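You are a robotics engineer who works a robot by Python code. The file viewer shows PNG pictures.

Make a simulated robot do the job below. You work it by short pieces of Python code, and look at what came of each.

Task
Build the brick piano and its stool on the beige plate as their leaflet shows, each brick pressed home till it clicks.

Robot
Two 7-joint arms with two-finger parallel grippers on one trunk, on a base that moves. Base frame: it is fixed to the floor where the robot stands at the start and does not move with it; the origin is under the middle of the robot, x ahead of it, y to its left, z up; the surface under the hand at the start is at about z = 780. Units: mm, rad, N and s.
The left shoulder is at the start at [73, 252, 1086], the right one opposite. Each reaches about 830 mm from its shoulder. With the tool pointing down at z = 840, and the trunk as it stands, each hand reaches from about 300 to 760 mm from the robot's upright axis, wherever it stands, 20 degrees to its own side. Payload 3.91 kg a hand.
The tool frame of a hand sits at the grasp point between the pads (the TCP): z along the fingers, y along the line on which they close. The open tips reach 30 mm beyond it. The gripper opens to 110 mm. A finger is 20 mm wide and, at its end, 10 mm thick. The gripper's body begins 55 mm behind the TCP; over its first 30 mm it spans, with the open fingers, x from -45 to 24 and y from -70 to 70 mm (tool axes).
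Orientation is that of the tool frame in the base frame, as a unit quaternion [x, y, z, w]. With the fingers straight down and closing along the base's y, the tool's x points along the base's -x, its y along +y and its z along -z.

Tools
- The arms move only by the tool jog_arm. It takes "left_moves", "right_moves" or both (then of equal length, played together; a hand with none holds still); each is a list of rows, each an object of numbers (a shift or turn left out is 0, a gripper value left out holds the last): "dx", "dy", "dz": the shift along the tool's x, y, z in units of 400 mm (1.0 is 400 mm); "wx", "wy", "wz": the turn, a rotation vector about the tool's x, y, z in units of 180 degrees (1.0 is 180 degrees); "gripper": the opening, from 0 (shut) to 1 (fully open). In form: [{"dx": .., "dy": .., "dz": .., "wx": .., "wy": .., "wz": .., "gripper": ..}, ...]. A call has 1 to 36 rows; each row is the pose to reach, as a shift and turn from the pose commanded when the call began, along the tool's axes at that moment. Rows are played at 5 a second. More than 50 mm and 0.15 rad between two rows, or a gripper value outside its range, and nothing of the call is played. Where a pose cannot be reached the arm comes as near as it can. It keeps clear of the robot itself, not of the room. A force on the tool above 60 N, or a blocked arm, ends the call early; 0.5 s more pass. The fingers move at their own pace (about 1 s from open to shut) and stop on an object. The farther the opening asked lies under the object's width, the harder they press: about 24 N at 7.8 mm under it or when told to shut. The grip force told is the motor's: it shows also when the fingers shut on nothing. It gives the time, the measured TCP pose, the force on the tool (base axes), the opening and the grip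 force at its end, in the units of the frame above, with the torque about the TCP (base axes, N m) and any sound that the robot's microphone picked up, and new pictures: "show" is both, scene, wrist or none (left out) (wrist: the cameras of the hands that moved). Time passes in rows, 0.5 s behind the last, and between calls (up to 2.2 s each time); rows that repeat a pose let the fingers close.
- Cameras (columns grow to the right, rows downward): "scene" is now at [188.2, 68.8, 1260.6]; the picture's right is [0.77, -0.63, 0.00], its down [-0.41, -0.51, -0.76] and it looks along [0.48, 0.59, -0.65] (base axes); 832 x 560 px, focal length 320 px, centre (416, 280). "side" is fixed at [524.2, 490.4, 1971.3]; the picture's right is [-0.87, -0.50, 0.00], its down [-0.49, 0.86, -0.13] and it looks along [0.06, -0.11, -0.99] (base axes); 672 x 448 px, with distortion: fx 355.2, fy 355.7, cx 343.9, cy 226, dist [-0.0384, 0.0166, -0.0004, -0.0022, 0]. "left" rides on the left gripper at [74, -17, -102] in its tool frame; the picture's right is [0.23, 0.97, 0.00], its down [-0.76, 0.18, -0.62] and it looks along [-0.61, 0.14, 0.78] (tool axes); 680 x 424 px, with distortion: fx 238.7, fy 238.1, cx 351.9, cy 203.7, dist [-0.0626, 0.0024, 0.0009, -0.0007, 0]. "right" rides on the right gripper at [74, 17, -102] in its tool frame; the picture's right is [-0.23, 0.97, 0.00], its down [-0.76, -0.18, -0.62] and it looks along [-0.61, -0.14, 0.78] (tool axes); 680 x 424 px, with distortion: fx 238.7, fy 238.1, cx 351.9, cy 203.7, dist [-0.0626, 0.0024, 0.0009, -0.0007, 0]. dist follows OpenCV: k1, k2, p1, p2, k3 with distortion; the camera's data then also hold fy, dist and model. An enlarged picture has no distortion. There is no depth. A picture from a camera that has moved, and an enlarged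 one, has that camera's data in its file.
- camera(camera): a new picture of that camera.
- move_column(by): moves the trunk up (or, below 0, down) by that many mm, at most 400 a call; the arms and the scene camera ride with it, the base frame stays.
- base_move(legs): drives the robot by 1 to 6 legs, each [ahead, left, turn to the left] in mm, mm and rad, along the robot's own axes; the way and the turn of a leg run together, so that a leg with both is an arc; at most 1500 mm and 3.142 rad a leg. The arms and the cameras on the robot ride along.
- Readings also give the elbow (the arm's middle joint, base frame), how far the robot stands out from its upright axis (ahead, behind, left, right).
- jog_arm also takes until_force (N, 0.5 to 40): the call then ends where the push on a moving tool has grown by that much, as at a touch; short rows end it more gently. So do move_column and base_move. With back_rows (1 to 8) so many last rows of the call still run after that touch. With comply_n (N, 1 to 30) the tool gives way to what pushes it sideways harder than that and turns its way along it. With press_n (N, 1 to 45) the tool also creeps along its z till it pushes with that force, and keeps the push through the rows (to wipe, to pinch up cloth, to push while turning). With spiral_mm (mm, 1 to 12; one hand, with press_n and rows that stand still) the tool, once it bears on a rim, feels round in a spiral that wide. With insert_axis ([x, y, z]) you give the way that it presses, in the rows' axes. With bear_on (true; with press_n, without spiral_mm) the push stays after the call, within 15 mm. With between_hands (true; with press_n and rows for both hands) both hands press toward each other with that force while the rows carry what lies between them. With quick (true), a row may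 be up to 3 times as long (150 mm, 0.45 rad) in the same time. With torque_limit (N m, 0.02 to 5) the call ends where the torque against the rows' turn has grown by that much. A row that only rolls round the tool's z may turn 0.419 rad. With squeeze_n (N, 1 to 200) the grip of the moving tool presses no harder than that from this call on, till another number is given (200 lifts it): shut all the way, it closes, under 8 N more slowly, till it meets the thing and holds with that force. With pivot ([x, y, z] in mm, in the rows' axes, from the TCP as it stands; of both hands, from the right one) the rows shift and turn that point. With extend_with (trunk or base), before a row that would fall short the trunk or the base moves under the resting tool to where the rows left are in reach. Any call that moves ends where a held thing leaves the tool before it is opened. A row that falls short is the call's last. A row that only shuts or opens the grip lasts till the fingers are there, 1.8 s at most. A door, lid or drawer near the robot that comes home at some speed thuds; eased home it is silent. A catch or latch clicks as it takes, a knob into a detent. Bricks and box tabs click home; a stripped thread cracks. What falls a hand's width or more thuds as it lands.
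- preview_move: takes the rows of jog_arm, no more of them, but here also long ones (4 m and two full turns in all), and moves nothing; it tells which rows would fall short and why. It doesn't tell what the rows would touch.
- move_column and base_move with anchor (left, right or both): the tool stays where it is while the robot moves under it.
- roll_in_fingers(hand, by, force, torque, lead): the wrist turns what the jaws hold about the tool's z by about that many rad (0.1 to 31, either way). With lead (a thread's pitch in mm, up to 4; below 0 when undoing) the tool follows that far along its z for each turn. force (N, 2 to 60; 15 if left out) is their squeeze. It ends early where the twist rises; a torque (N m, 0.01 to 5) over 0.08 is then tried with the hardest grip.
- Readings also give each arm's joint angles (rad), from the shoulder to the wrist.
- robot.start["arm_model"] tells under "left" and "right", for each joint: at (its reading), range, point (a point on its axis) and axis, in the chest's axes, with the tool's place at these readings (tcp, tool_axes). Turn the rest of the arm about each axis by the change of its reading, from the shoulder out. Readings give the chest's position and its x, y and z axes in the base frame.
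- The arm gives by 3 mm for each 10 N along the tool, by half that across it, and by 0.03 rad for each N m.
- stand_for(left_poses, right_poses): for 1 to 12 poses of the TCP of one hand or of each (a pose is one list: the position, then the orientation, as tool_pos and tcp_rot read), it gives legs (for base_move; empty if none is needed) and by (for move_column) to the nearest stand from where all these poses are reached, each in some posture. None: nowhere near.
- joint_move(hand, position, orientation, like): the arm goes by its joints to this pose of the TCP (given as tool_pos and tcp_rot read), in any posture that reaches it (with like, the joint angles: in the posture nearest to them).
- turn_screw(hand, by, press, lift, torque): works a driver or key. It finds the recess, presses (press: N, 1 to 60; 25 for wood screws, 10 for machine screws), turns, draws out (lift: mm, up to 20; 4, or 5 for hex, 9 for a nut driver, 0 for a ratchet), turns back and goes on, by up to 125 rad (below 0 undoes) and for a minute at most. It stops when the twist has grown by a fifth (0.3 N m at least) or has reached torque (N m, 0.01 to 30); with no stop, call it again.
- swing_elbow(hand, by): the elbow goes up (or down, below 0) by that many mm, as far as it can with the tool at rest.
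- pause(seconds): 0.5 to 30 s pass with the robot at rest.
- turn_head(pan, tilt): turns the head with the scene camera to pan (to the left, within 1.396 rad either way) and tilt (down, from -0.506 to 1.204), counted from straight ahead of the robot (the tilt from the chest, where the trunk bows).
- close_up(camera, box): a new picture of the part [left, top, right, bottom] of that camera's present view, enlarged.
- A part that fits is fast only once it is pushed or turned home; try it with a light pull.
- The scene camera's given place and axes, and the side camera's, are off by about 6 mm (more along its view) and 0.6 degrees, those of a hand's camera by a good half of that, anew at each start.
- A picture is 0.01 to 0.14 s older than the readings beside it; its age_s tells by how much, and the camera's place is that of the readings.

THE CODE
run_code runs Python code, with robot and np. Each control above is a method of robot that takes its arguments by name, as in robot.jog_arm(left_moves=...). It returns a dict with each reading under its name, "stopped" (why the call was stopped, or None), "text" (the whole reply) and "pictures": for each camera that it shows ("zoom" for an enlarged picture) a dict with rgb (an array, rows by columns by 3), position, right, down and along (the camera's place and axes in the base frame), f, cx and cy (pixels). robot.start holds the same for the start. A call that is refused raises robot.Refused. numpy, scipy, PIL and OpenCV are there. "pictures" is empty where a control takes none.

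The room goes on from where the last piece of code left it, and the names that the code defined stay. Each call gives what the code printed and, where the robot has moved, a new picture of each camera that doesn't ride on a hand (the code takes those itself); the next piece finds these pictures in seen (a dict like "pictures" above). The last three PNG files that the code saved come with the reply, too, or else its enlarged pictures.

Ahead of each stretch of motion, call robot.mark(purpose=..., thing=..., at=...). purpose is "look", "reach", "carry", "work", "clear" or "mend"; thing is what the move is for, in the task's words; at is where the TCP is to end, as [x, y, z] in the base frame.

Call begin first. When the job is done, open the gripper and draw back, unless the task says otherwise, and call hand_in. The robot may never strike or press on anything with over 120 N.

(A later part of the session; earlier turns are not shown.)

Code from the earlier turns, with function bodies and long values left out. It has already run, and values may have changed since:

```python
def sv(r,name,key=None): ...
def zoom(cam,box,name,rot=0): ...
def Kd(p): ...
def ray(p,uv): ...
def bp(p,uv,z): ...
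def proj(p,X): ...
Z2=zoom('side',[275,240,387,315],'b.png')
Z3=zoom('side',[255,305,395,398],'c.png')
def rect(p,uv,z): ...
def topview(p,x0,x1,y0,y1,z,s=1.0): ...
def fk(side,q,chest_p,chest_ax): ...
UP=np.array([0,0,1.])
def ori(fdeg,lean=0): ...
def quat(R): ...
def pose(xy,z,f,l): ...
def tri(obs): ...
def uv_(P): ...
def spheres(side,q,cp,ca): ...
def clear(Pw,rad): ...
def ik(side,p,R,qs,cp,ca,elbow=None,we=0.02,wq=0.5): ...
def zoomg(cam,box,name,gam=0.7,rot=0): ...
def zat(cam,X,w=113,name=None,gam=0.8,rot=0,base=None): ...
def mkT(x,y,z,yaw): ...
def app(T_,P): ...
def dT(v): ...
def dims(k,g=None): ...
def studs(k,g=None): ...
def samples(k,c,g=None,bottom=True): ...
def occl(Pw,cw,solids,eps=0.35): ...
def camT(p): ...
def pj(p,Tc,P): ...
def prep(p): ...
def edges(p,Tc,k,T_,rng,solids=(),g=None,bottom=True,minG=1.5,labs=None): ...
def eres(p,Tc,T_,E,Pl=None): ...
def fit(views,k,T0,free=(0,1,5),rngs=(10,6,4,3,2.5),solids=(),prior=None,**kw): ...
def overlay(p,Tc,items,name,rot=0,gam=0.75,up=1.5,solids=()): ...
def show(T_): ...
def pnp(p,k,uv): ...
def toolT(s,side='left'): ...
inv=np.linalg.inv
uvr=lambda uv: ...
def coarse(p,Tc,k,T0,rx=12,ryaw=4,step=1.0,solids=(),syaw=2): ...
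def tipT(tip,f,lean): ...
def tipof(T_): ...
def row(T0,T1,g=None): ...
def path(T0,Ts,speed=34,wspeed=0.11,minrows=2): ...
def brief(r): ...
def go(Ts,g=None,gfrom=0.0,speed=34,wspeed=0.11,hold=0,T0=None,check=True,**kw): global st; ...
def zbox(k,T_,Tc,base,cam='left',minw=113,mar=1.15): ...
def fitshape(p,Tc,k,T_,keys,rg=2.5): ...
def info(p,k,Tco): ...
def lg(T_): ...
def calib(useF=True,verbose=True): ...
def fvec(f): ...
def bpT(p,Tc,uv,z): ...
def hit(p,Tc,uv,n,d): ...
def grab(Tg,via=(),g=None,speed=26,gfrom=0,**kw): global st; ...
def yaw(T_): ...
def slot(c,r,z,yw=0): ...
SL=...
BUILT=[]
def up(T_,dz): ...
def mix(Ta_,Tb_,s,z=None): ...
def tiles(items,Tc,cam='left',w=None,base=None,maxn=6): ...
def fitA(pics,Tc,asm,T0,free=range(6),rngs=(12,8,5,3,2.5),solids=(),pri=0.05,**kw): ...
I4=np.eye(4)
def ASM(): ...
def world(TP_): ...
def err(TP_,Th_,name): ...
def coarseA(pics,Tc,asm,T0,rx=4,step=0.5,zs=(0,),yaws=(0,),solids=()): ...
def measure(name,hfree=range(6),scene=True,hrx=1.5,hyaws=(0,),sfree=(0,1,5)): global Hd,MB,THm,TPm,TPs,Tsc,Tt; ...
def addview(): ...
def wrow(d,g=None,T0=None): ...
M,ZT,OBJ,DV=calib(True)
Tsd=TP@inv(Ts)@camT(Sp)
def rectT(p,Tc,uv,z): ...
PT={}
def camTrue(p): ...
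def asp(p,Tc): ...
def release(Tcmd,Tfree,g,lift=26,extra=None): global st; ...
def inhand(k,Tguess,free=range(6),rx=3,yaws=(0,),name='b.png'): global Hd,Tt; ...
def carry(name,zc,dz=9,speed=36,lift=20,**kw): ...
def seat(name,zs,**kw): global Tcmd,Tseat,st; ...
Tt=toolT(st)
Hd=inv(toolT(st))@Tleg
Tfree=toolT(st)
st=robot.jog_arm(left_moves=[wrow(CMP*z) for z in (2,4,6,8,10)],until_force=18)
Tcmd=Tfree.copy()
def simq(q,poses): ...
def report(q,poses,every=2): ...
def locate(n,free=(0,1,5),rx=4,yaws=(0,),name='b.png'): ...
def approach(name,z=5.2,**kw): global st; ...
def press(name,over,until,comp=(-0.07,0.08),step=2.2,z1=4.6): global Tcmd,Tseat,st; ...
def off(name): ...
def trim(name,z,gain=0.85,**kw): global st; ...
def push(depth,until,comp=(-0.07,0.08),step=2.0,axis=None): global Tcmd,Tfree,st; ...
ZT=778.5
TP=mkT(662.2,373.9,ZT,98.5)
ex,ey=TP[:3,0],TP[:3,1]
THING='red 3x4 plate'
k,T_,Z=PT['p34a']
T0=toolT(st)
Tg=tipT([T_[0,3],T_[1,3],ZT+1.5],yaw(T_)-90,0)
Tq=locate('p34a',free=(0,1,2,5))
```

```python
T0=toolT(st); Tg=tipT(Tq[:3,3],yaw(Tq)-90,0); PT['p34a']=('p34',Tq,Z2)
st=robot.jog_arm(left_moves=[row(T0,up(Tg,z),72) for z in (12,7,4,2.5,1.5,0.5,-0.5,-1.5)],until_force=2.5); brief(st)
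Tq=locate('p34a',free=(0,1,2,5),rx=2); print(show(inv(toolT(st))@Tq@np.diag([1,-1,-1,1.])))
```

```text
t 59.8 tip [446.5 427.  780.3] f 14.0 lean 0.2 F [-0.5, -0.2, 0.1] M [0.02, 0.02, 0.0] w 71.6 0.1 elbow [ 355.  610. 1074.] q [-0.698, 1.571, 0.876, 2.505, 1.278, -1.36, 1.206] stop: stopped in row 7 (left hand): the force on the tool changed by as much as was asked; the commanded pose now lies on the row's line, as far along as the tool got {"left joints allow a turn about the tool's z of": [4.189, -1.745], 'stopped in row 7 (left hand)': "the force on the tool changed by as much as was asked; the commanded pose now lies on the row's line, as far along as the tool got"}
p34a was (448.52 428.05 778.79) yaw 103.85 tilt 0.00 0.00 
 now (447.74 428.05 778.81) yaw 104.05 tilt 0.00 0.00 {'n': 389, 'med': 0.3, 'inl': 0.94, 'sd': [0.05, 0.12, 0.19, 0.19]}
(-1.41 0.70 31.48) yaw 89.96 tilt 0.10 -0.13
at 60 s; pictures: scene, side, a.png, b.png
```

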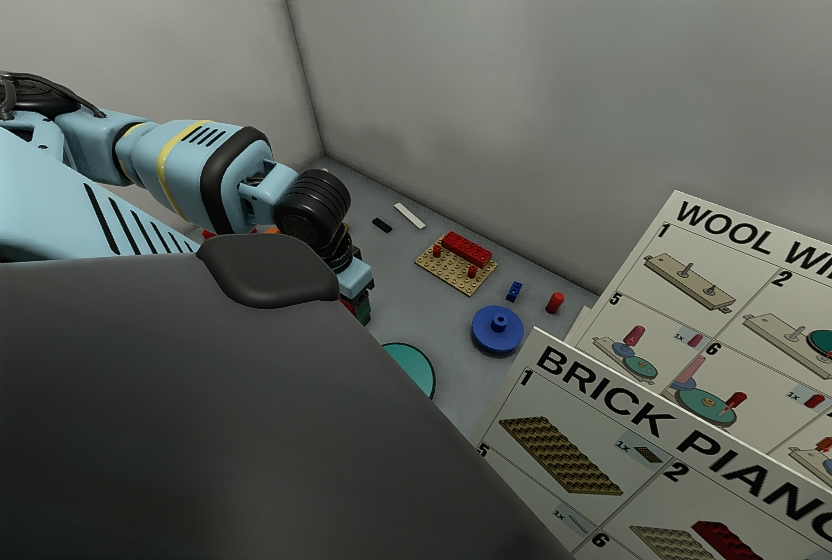

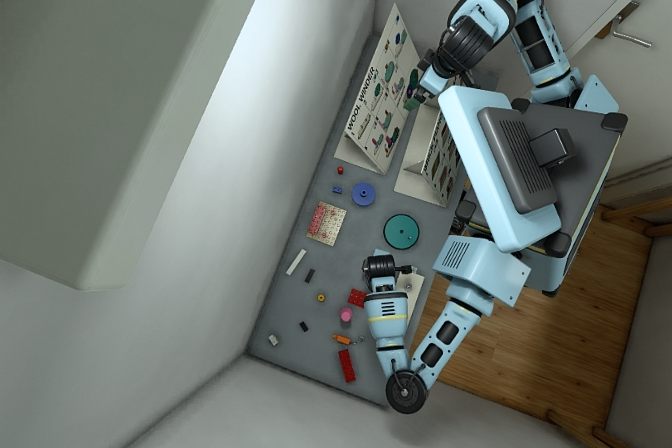

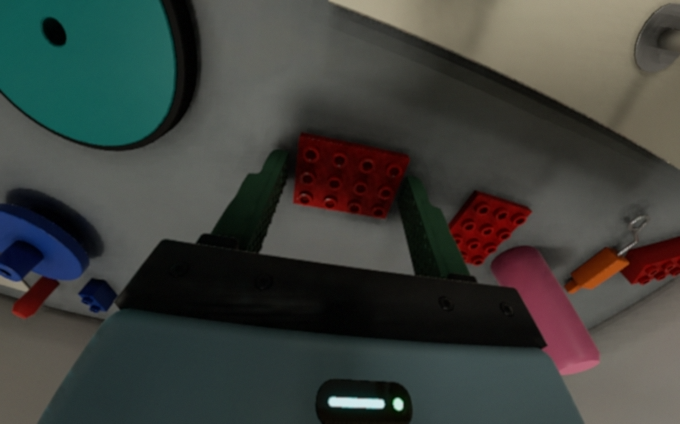

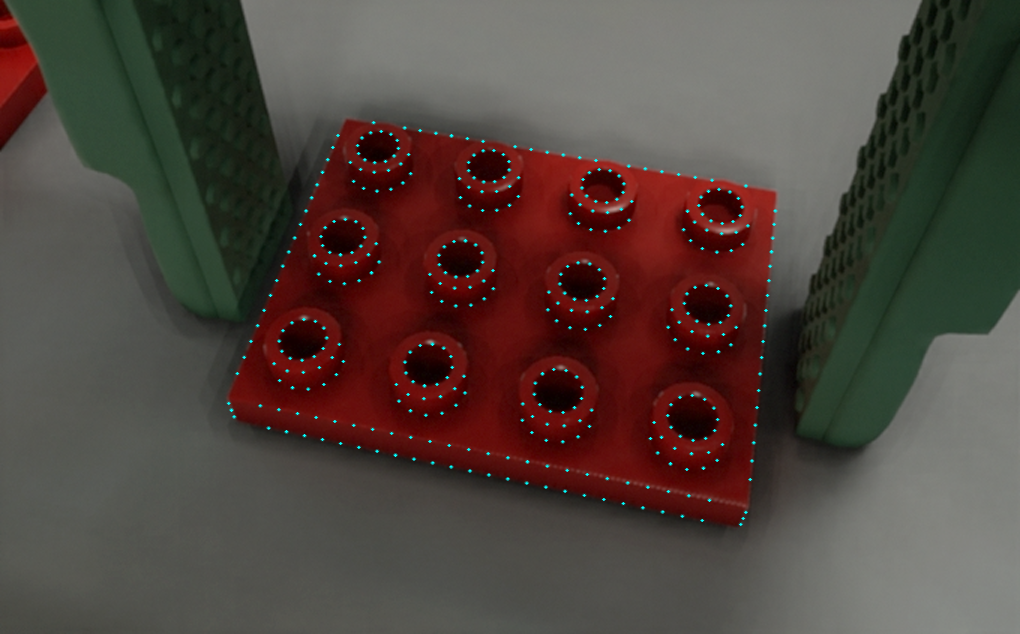

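```python
TIP=31.3
d=UP*0.4+0.7*toolT(st)[:3,1]-1.0*toolT(st)[:3,0]
st=robot.jog_arm(left_moves=[wrow(d),wrow(d,0)],squeeze_n=7); brief(st)
Tq2=inhand('p34',Tq,rx=2)
```

```text
t 60.8 tip [447.6 427.9 780.2] f 13.9 lean 0.3 F [-0.3, -0.2, -0.2] M [0.04, 0.02, 0.01] w 63.6 6.6 elbow [ 355.  605. 1075.] q [-0.696, 1.573, 0.874, 2.505, 1.272, -1.361, 1.208] stop: None {"left joints allow a turn about the tool's z of": [4.189, -1.745]}
part (447.71 427.90 778.72) yaw 103.88 tilt -0.00 -0.11 {'n': 380, 'med': 0.37, 'inl': 0.84, 'sd': [0.04, 0.09, 0.13, 0.29, 0.31, 0.16]} 
 in tool (-0.09 -0.07 31.48) yaw 90.01 tilt -0.20 0.15
at 61 s; pictures: scene, side, b.png
```

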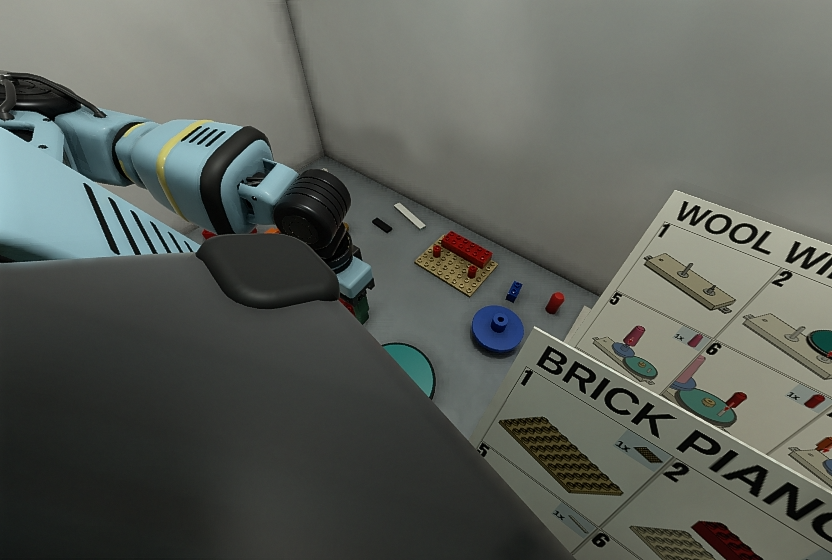

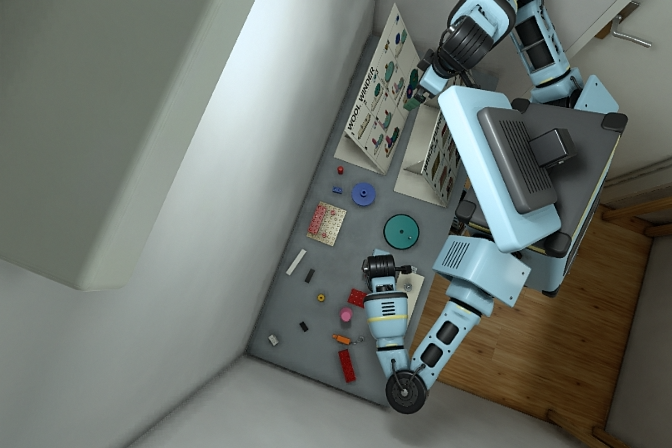

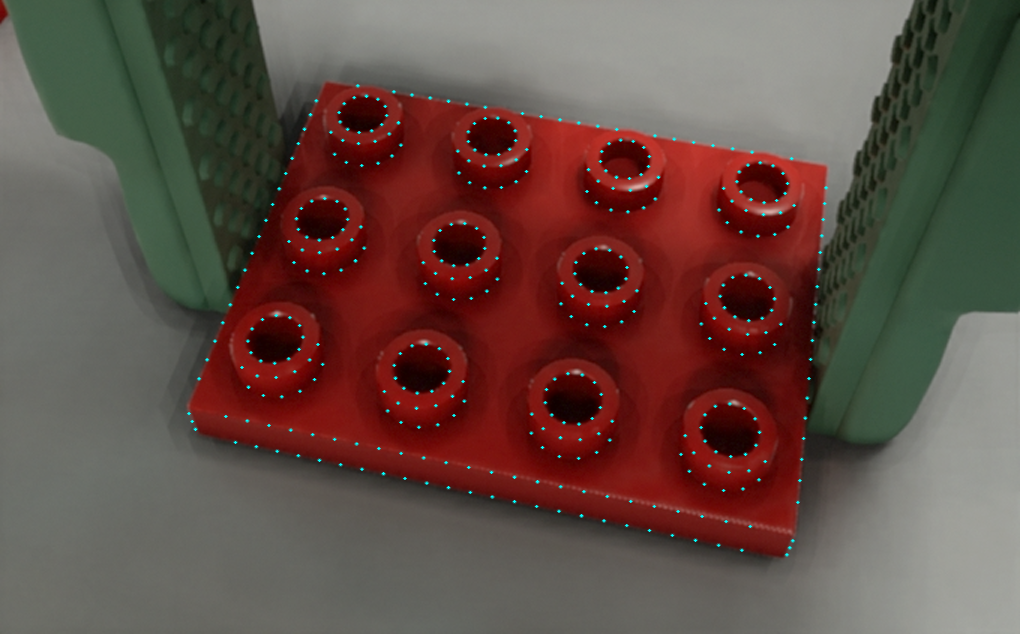

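```python
SL['pR']=('p34',slot(5,1.5,25.6,-90)); SL['pL']=('p34',slot(2,1.5,25.6,-90))
carry('pR',828,dz=7.5,squeeze_n=12,wspeed=.12)
measure('pR')
```

```text
PREVIEW left hand would fall short: row 2 (row 2: joint 4 at its end (1 is at the shoulder); short by 9.0 mm and 0.035 rad; another posture of the arm reaches the last pose; with extend_with the robot looks for a place from which the rows are in reach)
Traceback (most recent call last):
  File "code54", line 3, in <module>
    carry('pR',828,dz=7.5,squeeze_n=12,wspeed=.12)
    ~~~~~^^^^^^^^^^^^^^^^^^^^^^^^^^^^^^^^^^^^^^^^^
  File "code38", line 7, in carry
    go([up(T0,lift),mix(T0,Th,0.15,zc),mix(T0,Th,0.92,zc),Th],speed=speed,**kw)
    ~~^^^^^^^^^^^^^^^^^^^^^^^^^^^^^^^^^^^^^^^^^^^^^^^^^^^^^^^^^^^^^^^^^^^^^^^^^
  File "code21", line 36, in go
    if 'fall short' in pv['text'] and 'would fall short' in pv['text']: print('PREVIEW',pv['text']); raise RuntimeError('short')
                                                                                                     ^^^^^^^^^^^^^^^^^^^^^^^^^^^
RuntimeError: short
at 61 s; pictures: scene, side
```

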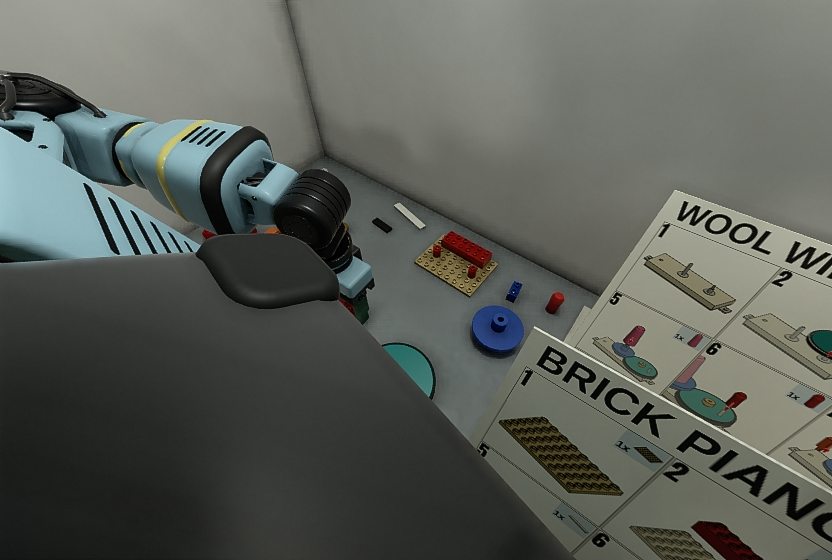

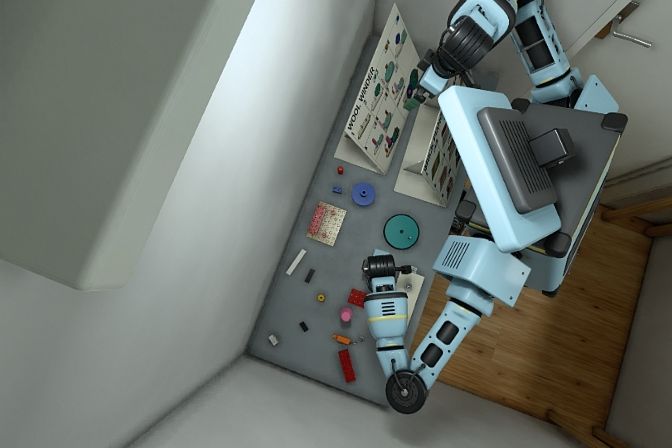

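```python
T0=toolT(st); Tpl=TP@SL['pR'][1]@inv(Hd); Th=up(Tpl,7.5)
T1=up(T0,8); T1[:3,3]+=[4,1,0]
robot.mark(purpose='carry',thing=THING,at=Tpl[:3,3].tolist())
go([T1,mix(T0,Th,0.2,808),mix(T0,Th,0.55,826),mix(T0,Th,0.93,826),Th],speed=36,wspeed=.12,squeeze_n=12)
measure('pR')
```

```text
t 64.7 tip [679.8 352.1 813.1] f -81.6 lean 0.2 F [0.4, 1.0, 0.6] M [-0.03, 0.0, 0.04] w 62.9 11.9 elbow [ 550.  466. 1135.] q [-0.764, 2.316, 1.052, 1.745, 1.698, -1.225, -0.574] stop: None {"left joints allow a turn about the tool's z of": [2.443, -3.665]}
held in tool (-0.07 -0.07 31.50) yaw 90.03 tilt -0.27 0.33 {'n': 366, 'med': 0.38, 'inl': 0.8, 'sd': [0.05, 0.1, 0.14, 0.31, 0.39, 0.2]}
plate (660.46 373.17 779.00) yaw 98.42 tilt -0.11 -0.32 {'n': 1111, 'med': 0.47, 'inl': 0.73, 'sd': [0.03, 0.03, 0.09, 0.17, 0.14, 0.05]}
HAND: held vs slot (0.14 0.33 6.95) yaw -0.10 tilt 0.43 0.21
SCENE: held vs slot (0.20 0.52 6.95) yaw 0.00 tilt 0.43 0.21 {'n': 243, 'med': 0.17, 'inl': 0.99, 'sd': [0.11, 0.07, 0.36]} plate moved (1.41 0.95 1.72) yaw 0.29 tilt -0.00 -0.04 0.14
at 65 s; pictures: scene, side, a.png, b.png
```

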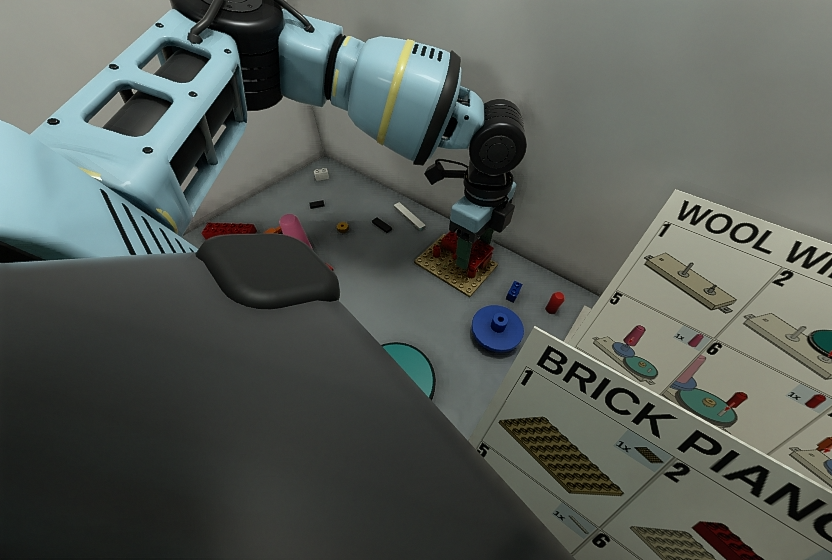

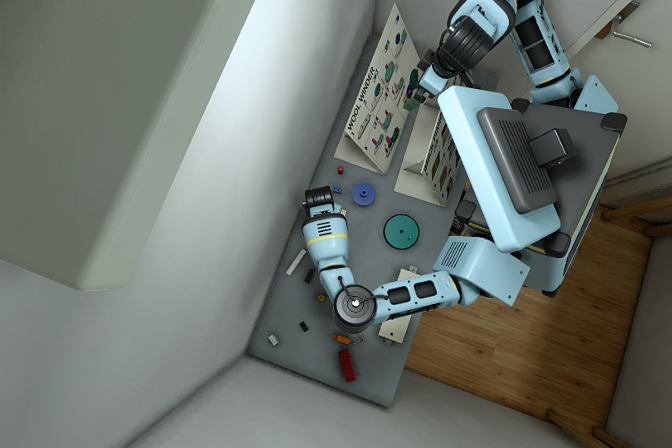

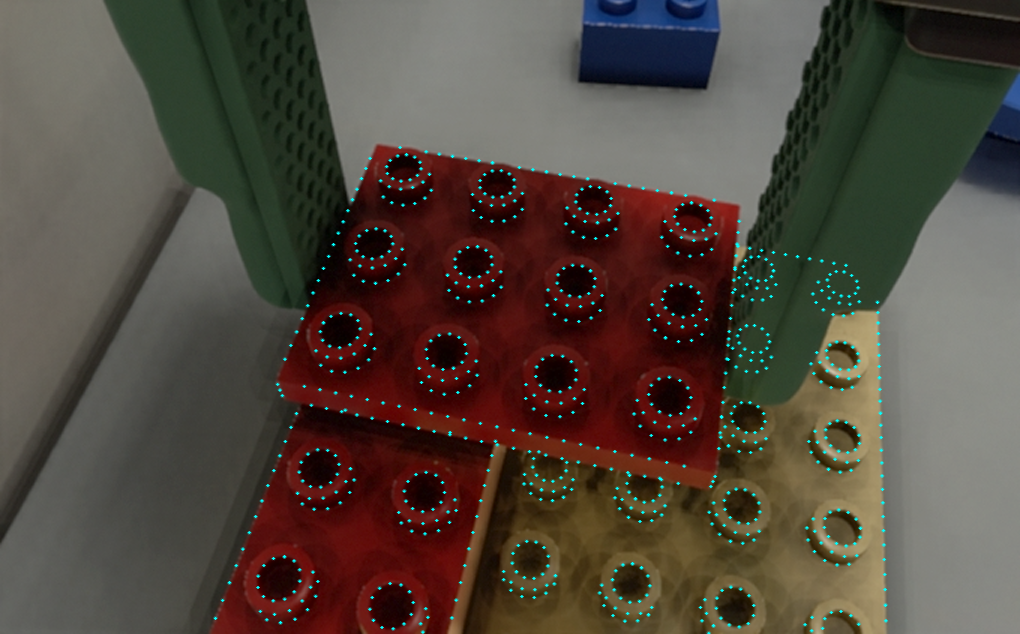

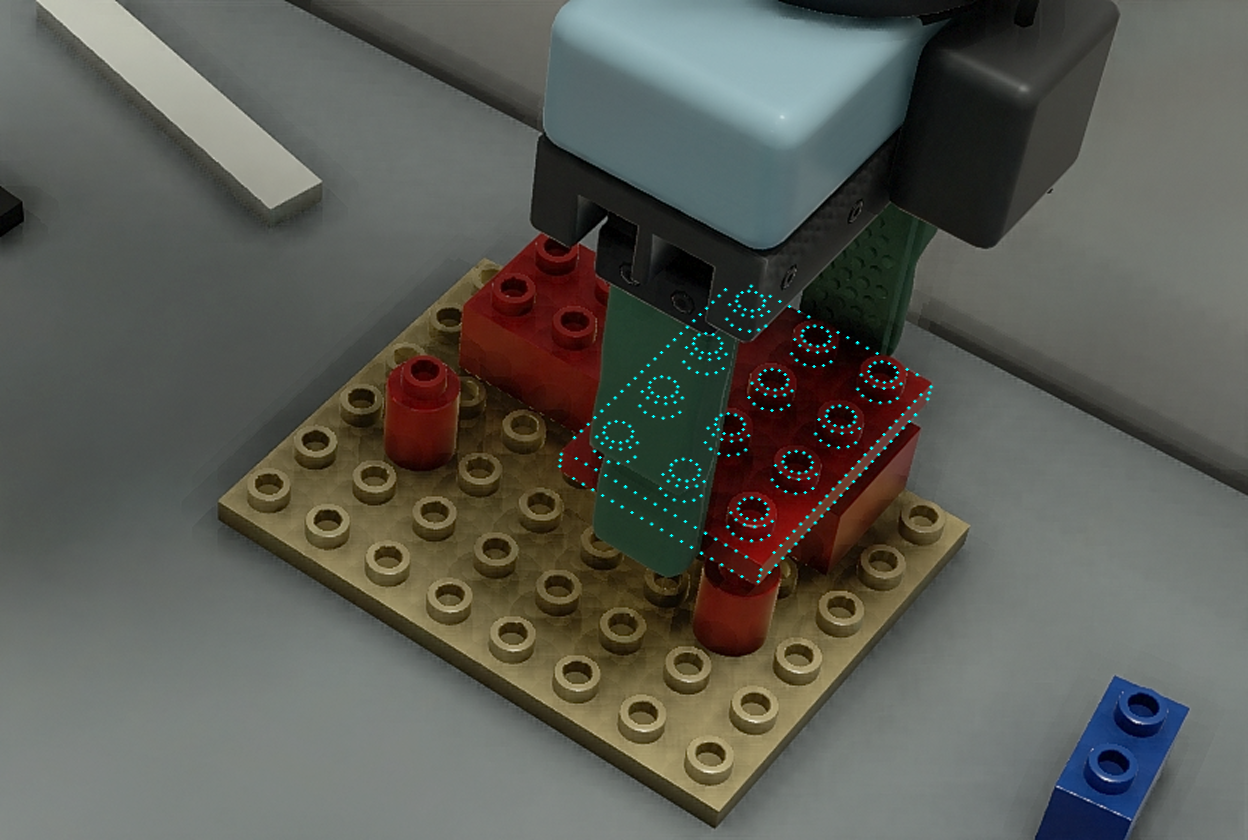

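```python
addview()
trim('pR',3.2,gain=0.7)
```

```text
t 65.5 tip [680.8 352.1 808.4] f -81.3 lean 0.3 F [-0.4, -0.2, 0.5] M [-0.01, 0.0, 0.02] w 62.9 11.8 elbow [ 549.  470. 1130.] q [-0.77, 2.316, 1.047, 1.745, 1.693, -1.216, -0.571] stop: None {"left joints allow a turn about the tool's z of": [2.443, -3.665]}
held in tool (-0.07 -0.07 31.51) yaw 90.06 tilt -0.31 0.33 {'n': 369, 'med': 0.38, 'inl': 0.81, 'sd': [0.05, 0.1, 0.14, 0.31, 0.39, 0.19]}
plate (661.53 373.42 777.60) yaw 98.61 tilt -0.03 -0.25 {'n': 1076, 'med': 0.52, 'inl': 0.72, 'sd': [0.03, 0.03, 0.09, 0.18, 0.14, 0.05]}
HAND: held vs slot (-0.05 -0.06 3.64) yaw 0.00 tilt 0.32 0.20
at 66 s; pictures: scene, side, a.png
```

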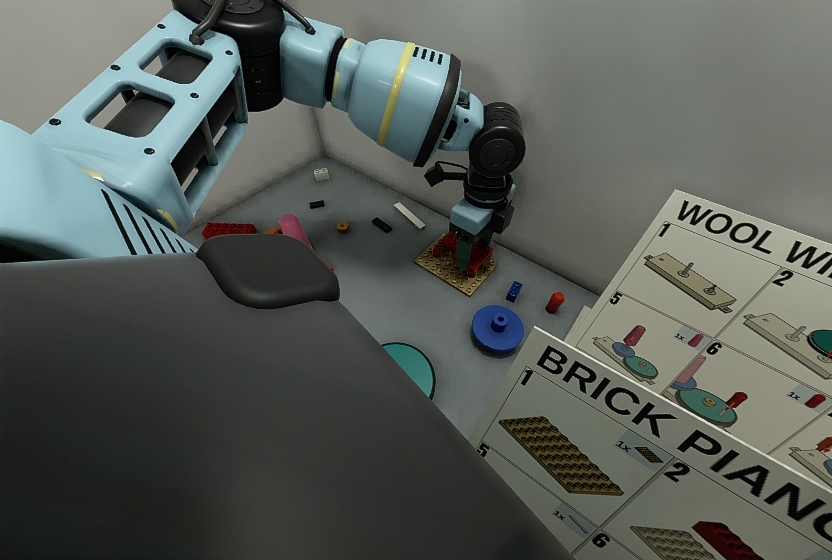

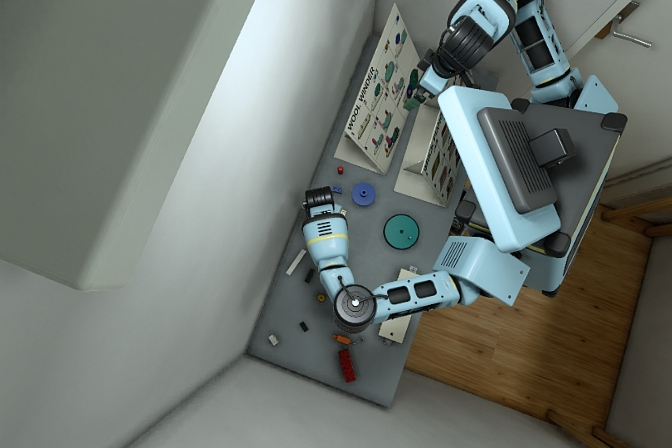

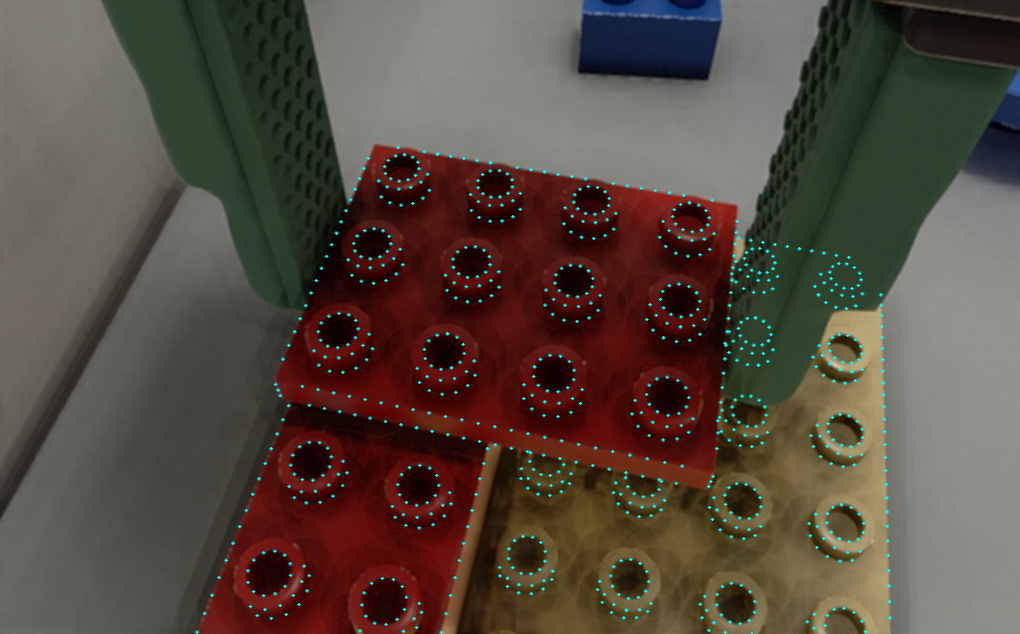

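```python
def overtop(g,lift,shift,gend=0,**kw):
    global st
    robot.mark(purpose='work',thing=THING,at=(toolT(st)[:3,3]+UP*lift+shift).tolist())
    st=robot.jog_arm(left_moves=[wrow(UP*0,g),wrow(UP*lift*0.55,g),wrow(UP*lift+shift*0.6,g),wrow(UP*lift+shift,g),wrow(UP*lift+shift,gend)],**kw); brief(st)
def check(name,guess,free=(0,1,2,5),rx=1.5,zs=(0,)):
    """pose of a released part against its slot, hand camera and scene camera"""
    global TPm,THm,Tt
    k=SL[name][0]; Tt=toolT(st); Tc=Tt@M; base=list(robot.camera(camera='left')['pictures'].values())[0]; Tg_=TP@SL[name][1]@guess
    po=zbox(k,Tg_,Tc,base,minw=230,mar=1.6); pp_=tiles(world(TP),Tc,base=base,w=136)
    TPm=coarseA([po],Tc,ASM(),TP,zs=(-1,0,1),solids=[(k,Tg_)]); TPm,i=fitA([po],Tc,ASM(),TPm,rngs=(4,3,2),solids=[(k,Tg_)]); TPm,i=fitA(pp_,Tc,ASM(),TPm,rngs=(4,3,2.5),solids=[(k,Tg_)])
    Tg_=TPm@SL[name][1]@guess; ph=tiles([(k,Tg_)],Tc,base=base,w=114)
    THm=coarseA(ph,Tc,[(k,I4)],Tg_,rx=rx,step=.25,zs=zs,solids=world(TPm)); THm,i2=fitA(ph,Tc,[(k,I4)],THm,free=free,rngs=(6,5,4,3,3),solids=world(TPm))
    print('plate',show(TPm),i['med'],'| HAND part vs slot',err(TPm,THm,name),i2); overlay(po,Tc,world(TPm)+[(k,THm)],'a.png',180)
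    print('tip in plate (col,row,z)',(lambda p:np.round([3.5-p[0]/16,p[1]/16+2.5,p[2]],2))(app(inv(TPm),app(Tt,[0,0,TIP]))))
overtop(70,14,-9.6*ey)
check('pR',mkT(0,0,3.7,0))
```

```text
t 69.8 tip [690.3 352.  823.8] f -81.6 lean 0.3 F [-0.4, 0.2, 0.4] M [-0.04, 0.01, 0.0] w 0.0 12.8 elbow [ 553.  463. 1134.] q [-0.752, 2.332, 1.058, 1.707, 1.726, -1.241, -0.604] stop: None {"left joints allow a turn about the tool's z of": [2.269, -3.665]}
plate (660.99 373.00 779.53) yaw 98.30 tilt -0.02 -0.29 0.45 | HAND part vs slot (-0.01 -0.15 3.52) yaw 0.13 tilt 0.00 0.00 {'n': 292, 'med': 0.5, 'inl': 0.71, 'sd': [0.04, 0.09, 0.2, 0.14]}
tip in plate (col,row,z) [ 5.06  0.86 42.84]
at 70 s; pictures: scene, side, a.png
```

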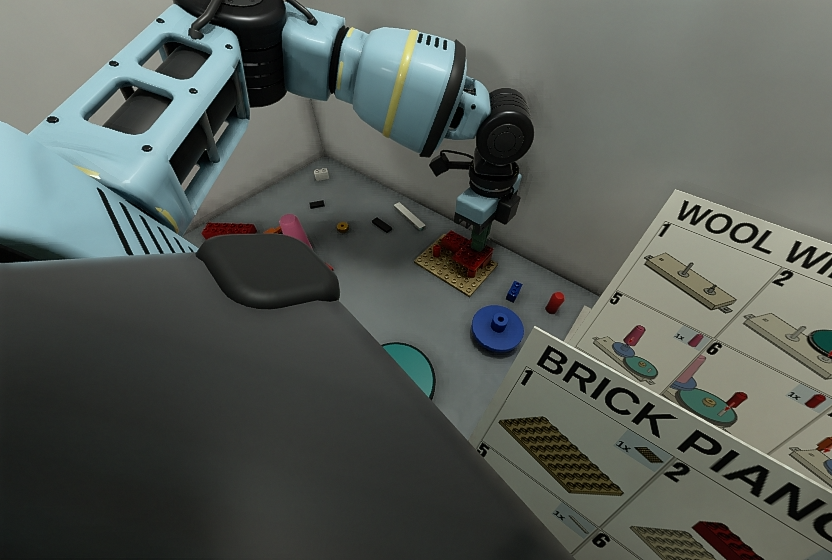

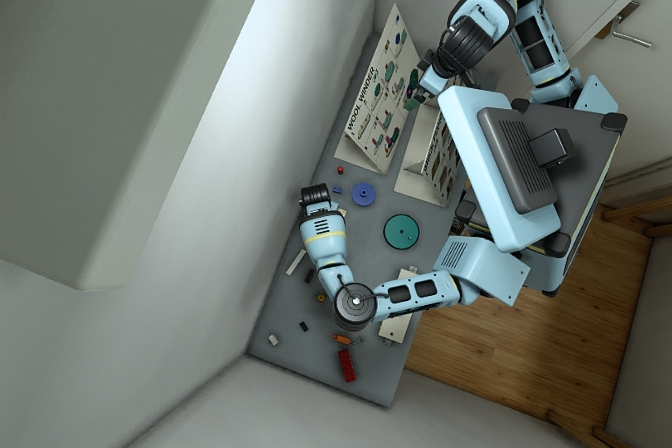

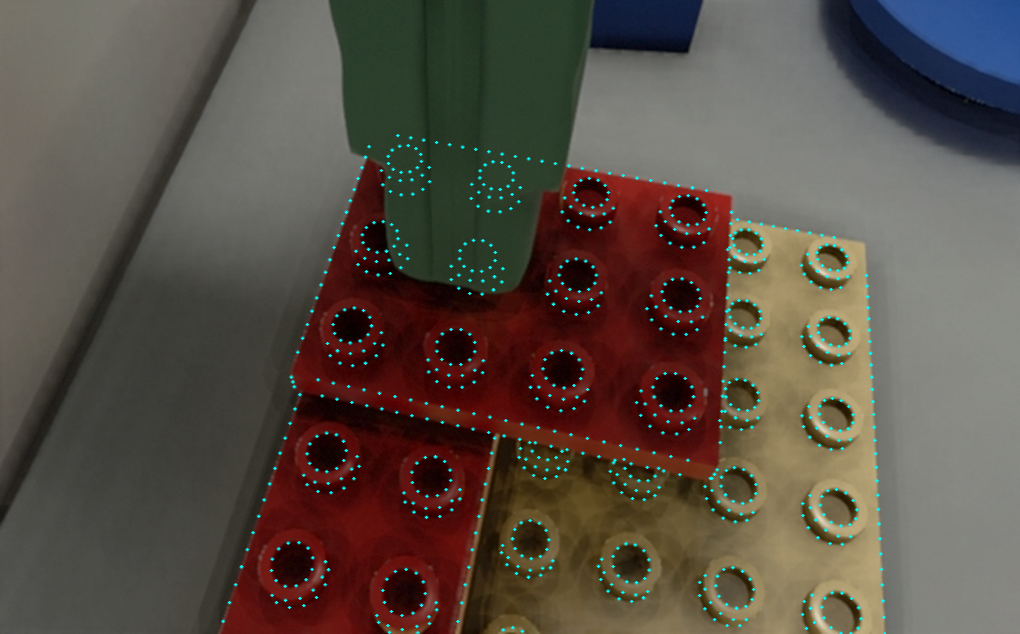

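```python
def push(depth,until,free=0,comp=(-0.07,0.08),step=3.0):
    global st,Tcmd,Tfree
    Tfree=up(toolT(st),-free); zs=np.linspace(0,depth+free,int(np.ceil((depth+free)/step))+1)[1:]
    D=lambda z: np.r_[np.array(comp)*max(z-free,0),-z]
    robot.mark(purpose='work',thing=THING,at=(Tfree[:3,3]-UP*4).tolist())
    T0=toolT(st); st=robot.jog_arm(left_moves=[wrow(D(z)) for z in zs],until_force=until); brief(st)
    Tcmd=T0.copy(); Tcmd[:3,3]+=D(zs[-1])
    if st['stopped']: Tcmd=up(toolT(st),-st['left_contact_force'][2]/2.2)
push(17,34,free=3.5)
check('pR',mkT(0,0,0,0),zs=(0,1,2,3))
```

```text
t 71.6 tip [690.2 352.9 816.3] f -81.6 lean 0.8 F [-1.4, 1.0, 27.5] M [0.06, 0.14, 0.0] w 0.0 12.3 elbow [ 554.  462. 1130.] q [-0.791, 2.328, 1.079, 1.7, 1.698, -1.23, -0.602] stop: None {"left joints allow a turn about the tool's z of": [2.269, -3.665], 'heard': 'click'}
plate (661.03 374.17 778.95) yaw 98.41 tilt 0.08 -0.26 0.45 | HAND part vs slot (-0.01 -0.15 -0.32) yaw 0.02 tilt 0.00 0.00 {'n': 288, 'med': 0.46, 'inl': 0.76, 'sd': [0.04, 0.08, 0.17, 0.13]}
tip in plate (col,row,z) [ 5.08  0.88 35.9 ]
at 72 s; pictures: scene, side, a.png
```

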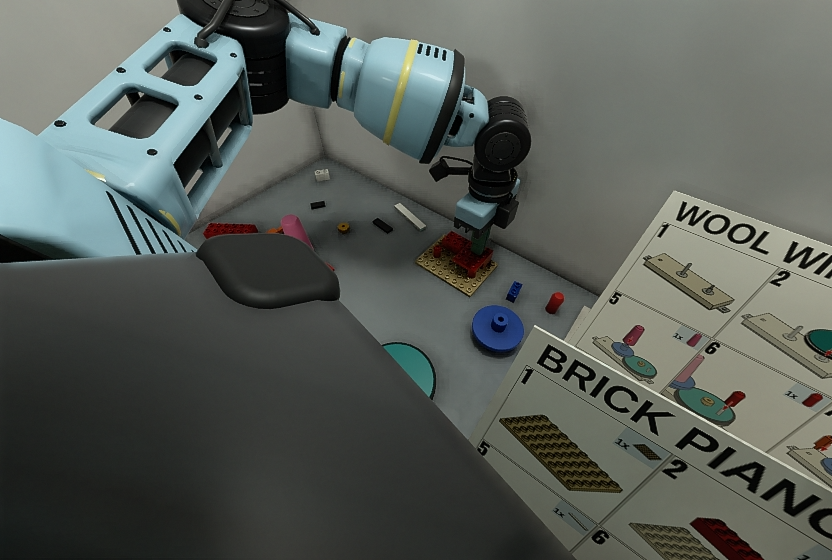

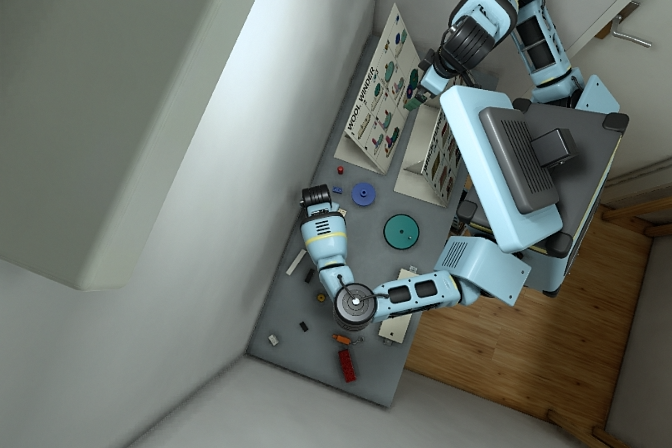

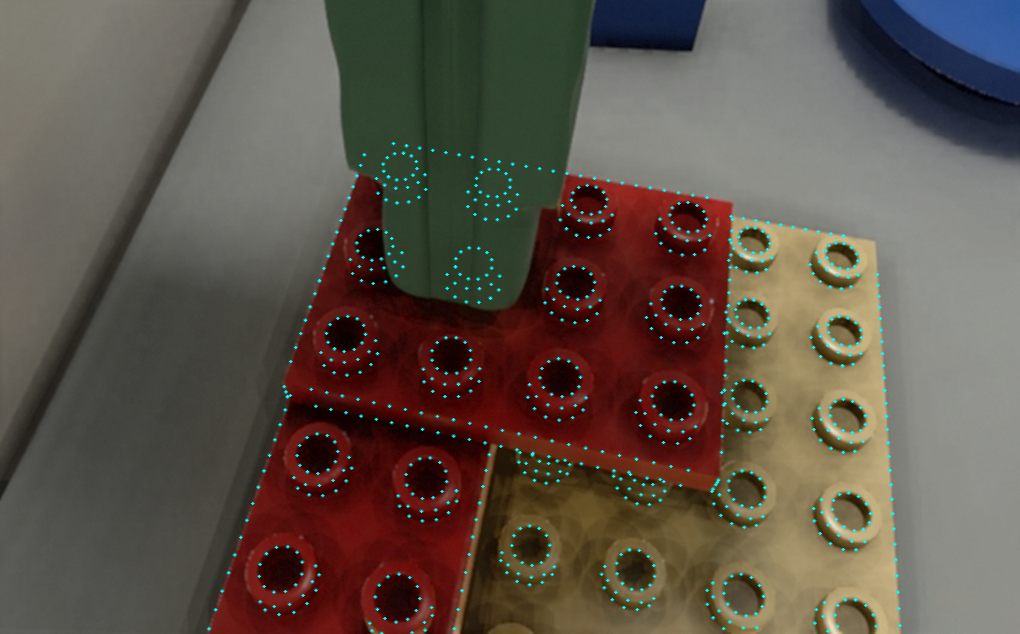

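```python
BUILT.append('pR')
def liftoff(dz=14,g=None):
    global st
    Te=up(Tfree,dz); robot.mark(purpose='clear',thing=THING,at=Te[:3,3].tolist())
    st=robot.jog_arm(left_moves=[row(Tcmd,mix(Tcmd,up(Tfree,-3),0.6)),row(Tcmd,up(Tfree,0)),row(Tcmd,Te,g)]); brief(st)
k,T_,Z=PT['p34b']; Tg=tipT([T_[0,3]+0.7,T_[1,3],ZT+1.5],yaw(T_)-90,0); T0=up(Tfree,12)
robot.mark(purpose='reach',thing=THING,at=Tg[:3,3].tolist())
go([up(Tfree,-2),T0,mix(T0,Tg,0.25,838),mix(T0,Tg,0.9,818),up(Tg,16)],g=76,gfrom=0.15,speed=40,T0=Tcmd)
Tq=locate('p34b',free=(0,1,2,5))
```

```text
t 74.3 tip [445.4 538.9 795.1] f -81.6 lean 0.5 F [-0.1, 1.0, 0.0] M [0.0, -0.01, 0.03] w 76.3 0.1 elbow [ 263.  616. 1039.] q [-0.67, 1.257, 1.059, 2.307, 1.384, -1.518, -0.97] stop: None {"left joints allow a turn about the tool's z of": [1.92, -4.014]}
p34b was (444.87 537.24 778.86) yaw 8.70 tilt 0.00 0.00 
 now (444.56 535.53 778.08) yaw 8.70 tilt 0.00 0.00 {'n': 387, 'med': 0.38, 'inl': 0.9, 'sd': [0.05, 0.13, 0.22, 0.21]}
at 74 s; pictures: scene, side, a.png, b.png
```

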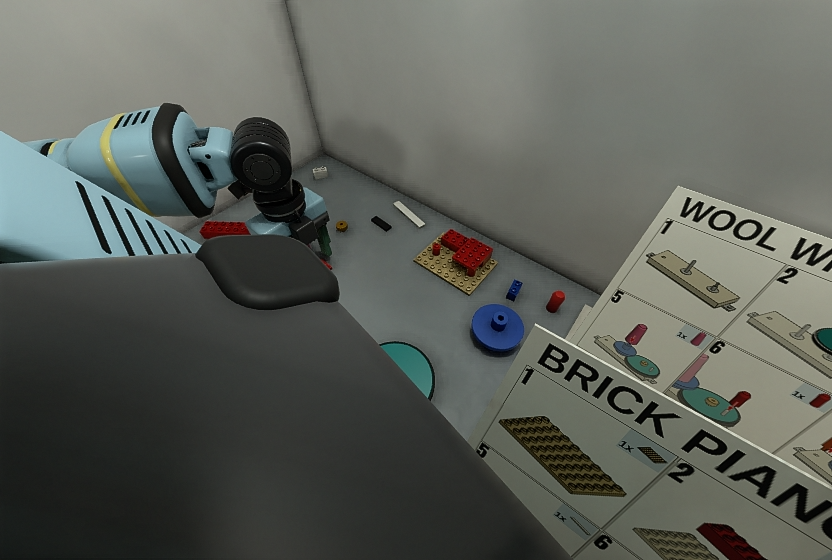

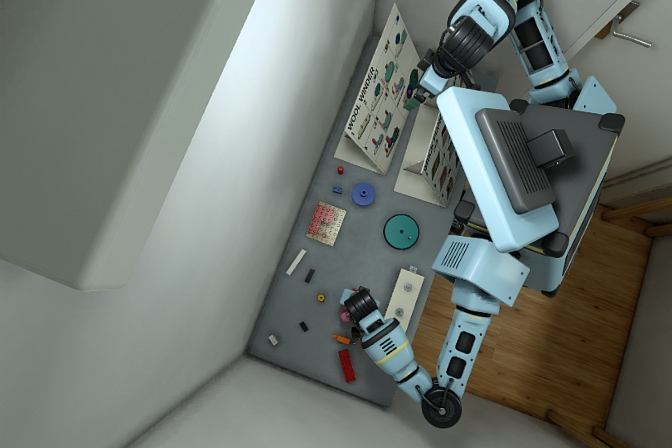

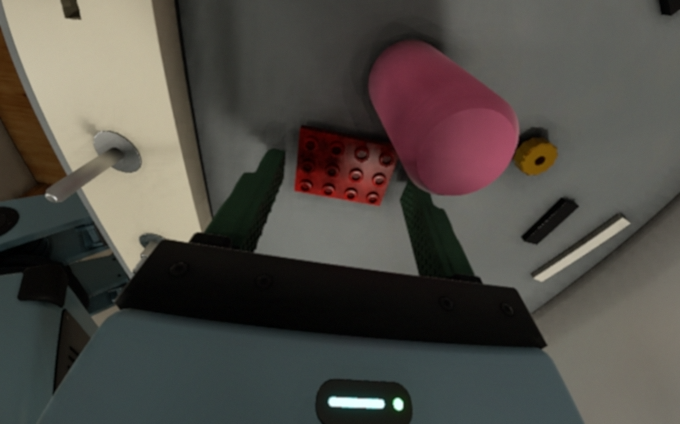

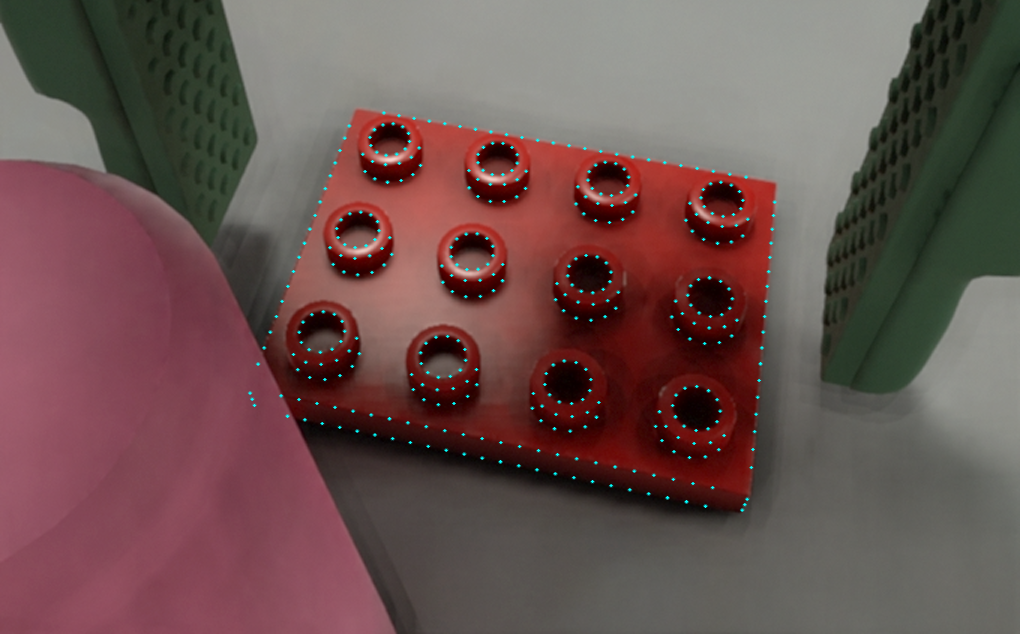

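```python
base=list(robot.camera(camera='left')['pictures'].values())[0]; Tc=toolT(st)@M
top=tri([(asp(base,Tc),(463,152)),(asp(Z3,Tsd),(437,57))]); print('cone top',top,'camera',Tc[:3,3])
def pickthin(n,Tq,f,lean,g,gap=1.9,sq=7,shift=np.zeros(3),zs=(9,5,2.5,1,0)):
    global st
    T0=toolT(st); Tg=tipT(Tq[:3,3]+UP*gap+shift,f,lean); robot.mark(purpose='reach',thing=THING,at=Tg[:3,3].tolist())
    rows=[row(T0,up(Tg,z),g) for z in zs]
    st=robot.jog_arm(left_moves=rows,until_force=3); brief(st)
    k=PT[n][0]; PT[n]=(k,Tq,PT[n][2])
    return Tg
if Tc[2,3]-15-25>top[2]+8:
    Tg=pickthin('p34b',Tq,yaw(Tq)-90,0,71)
    Tq=locate('p34b',free=(0,1,2,5),rx=2); H_=inv(toolT(st))@Tq; print(show(H_@np.diag([1,-1,-1,1.])))
    if H_[2,3]<33 and abs(H_[1,3])<2:
        st=robot.jog_arm(left_moves=[wrow(UP*0,0)],squeeze_n=7); brief(st); inhand('p34',Tq,rx=2)
```

```text
cone top [456.9354 600.1767 865.469 ] camera [419.3524 614.9865 922.0392]
t 75.8 tip [445.  534.4 780.9] f -81.1 lean 0.1 F [1.0, -0.4, 0.0] M [-0.01, -0.02, -0.01] w 71.1 0.2 elbow [ 262.  613. 1037.] q [-0.682, 1.265, 1.011, 2.313, 1.337, -1.47, -0.944] stop: None {"left joints allow a turn about the tool's z of": [2.094, -4.014]}
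p34b was (444.56 535.53 778.08) yaw 8.70 tilt 0.00 0.00 
 now (444.87 534.85 779.07) yaw 8.83 tilt 0.00 0.00 {'n': 387, 'med': 0.36, 'inl': 0.91, 'sd': [0.05, 0.12, 0.2, 0.2]}
(0.43 -0.11 31.83) yaw 90.09 tilt -0.09 -0.07
t 77.0 tip [445.  534.4 780.9] f -81.1 lean 0.1 F [0.2, -0.2, 0.1] M [0.02, 0.01, 0.01] w 63.4 7.3 elbow [ 262.  613. 1037.] q [-0.682, 1.265, 1.011, 2.313, 1.337, -1.47, -0.944] stop: None {"left joints allow a turn about the tool's z of": [2.094, -4.014]}
part (444.91 535.01 779.44) yaw 8.83 tilt -0.07 0.32 {'n': 361, 'med': 0.43, 'inl': 0.73, 'sd': [0.04, 0.11, 0.15, 0.29, 0.33, 0.17]} 
 in tool (0.58 -0.04 31.46) yaw 90.09 tilt -0.01 0.24
at 77 s; pictures: scene, side, a.png, b.png
```

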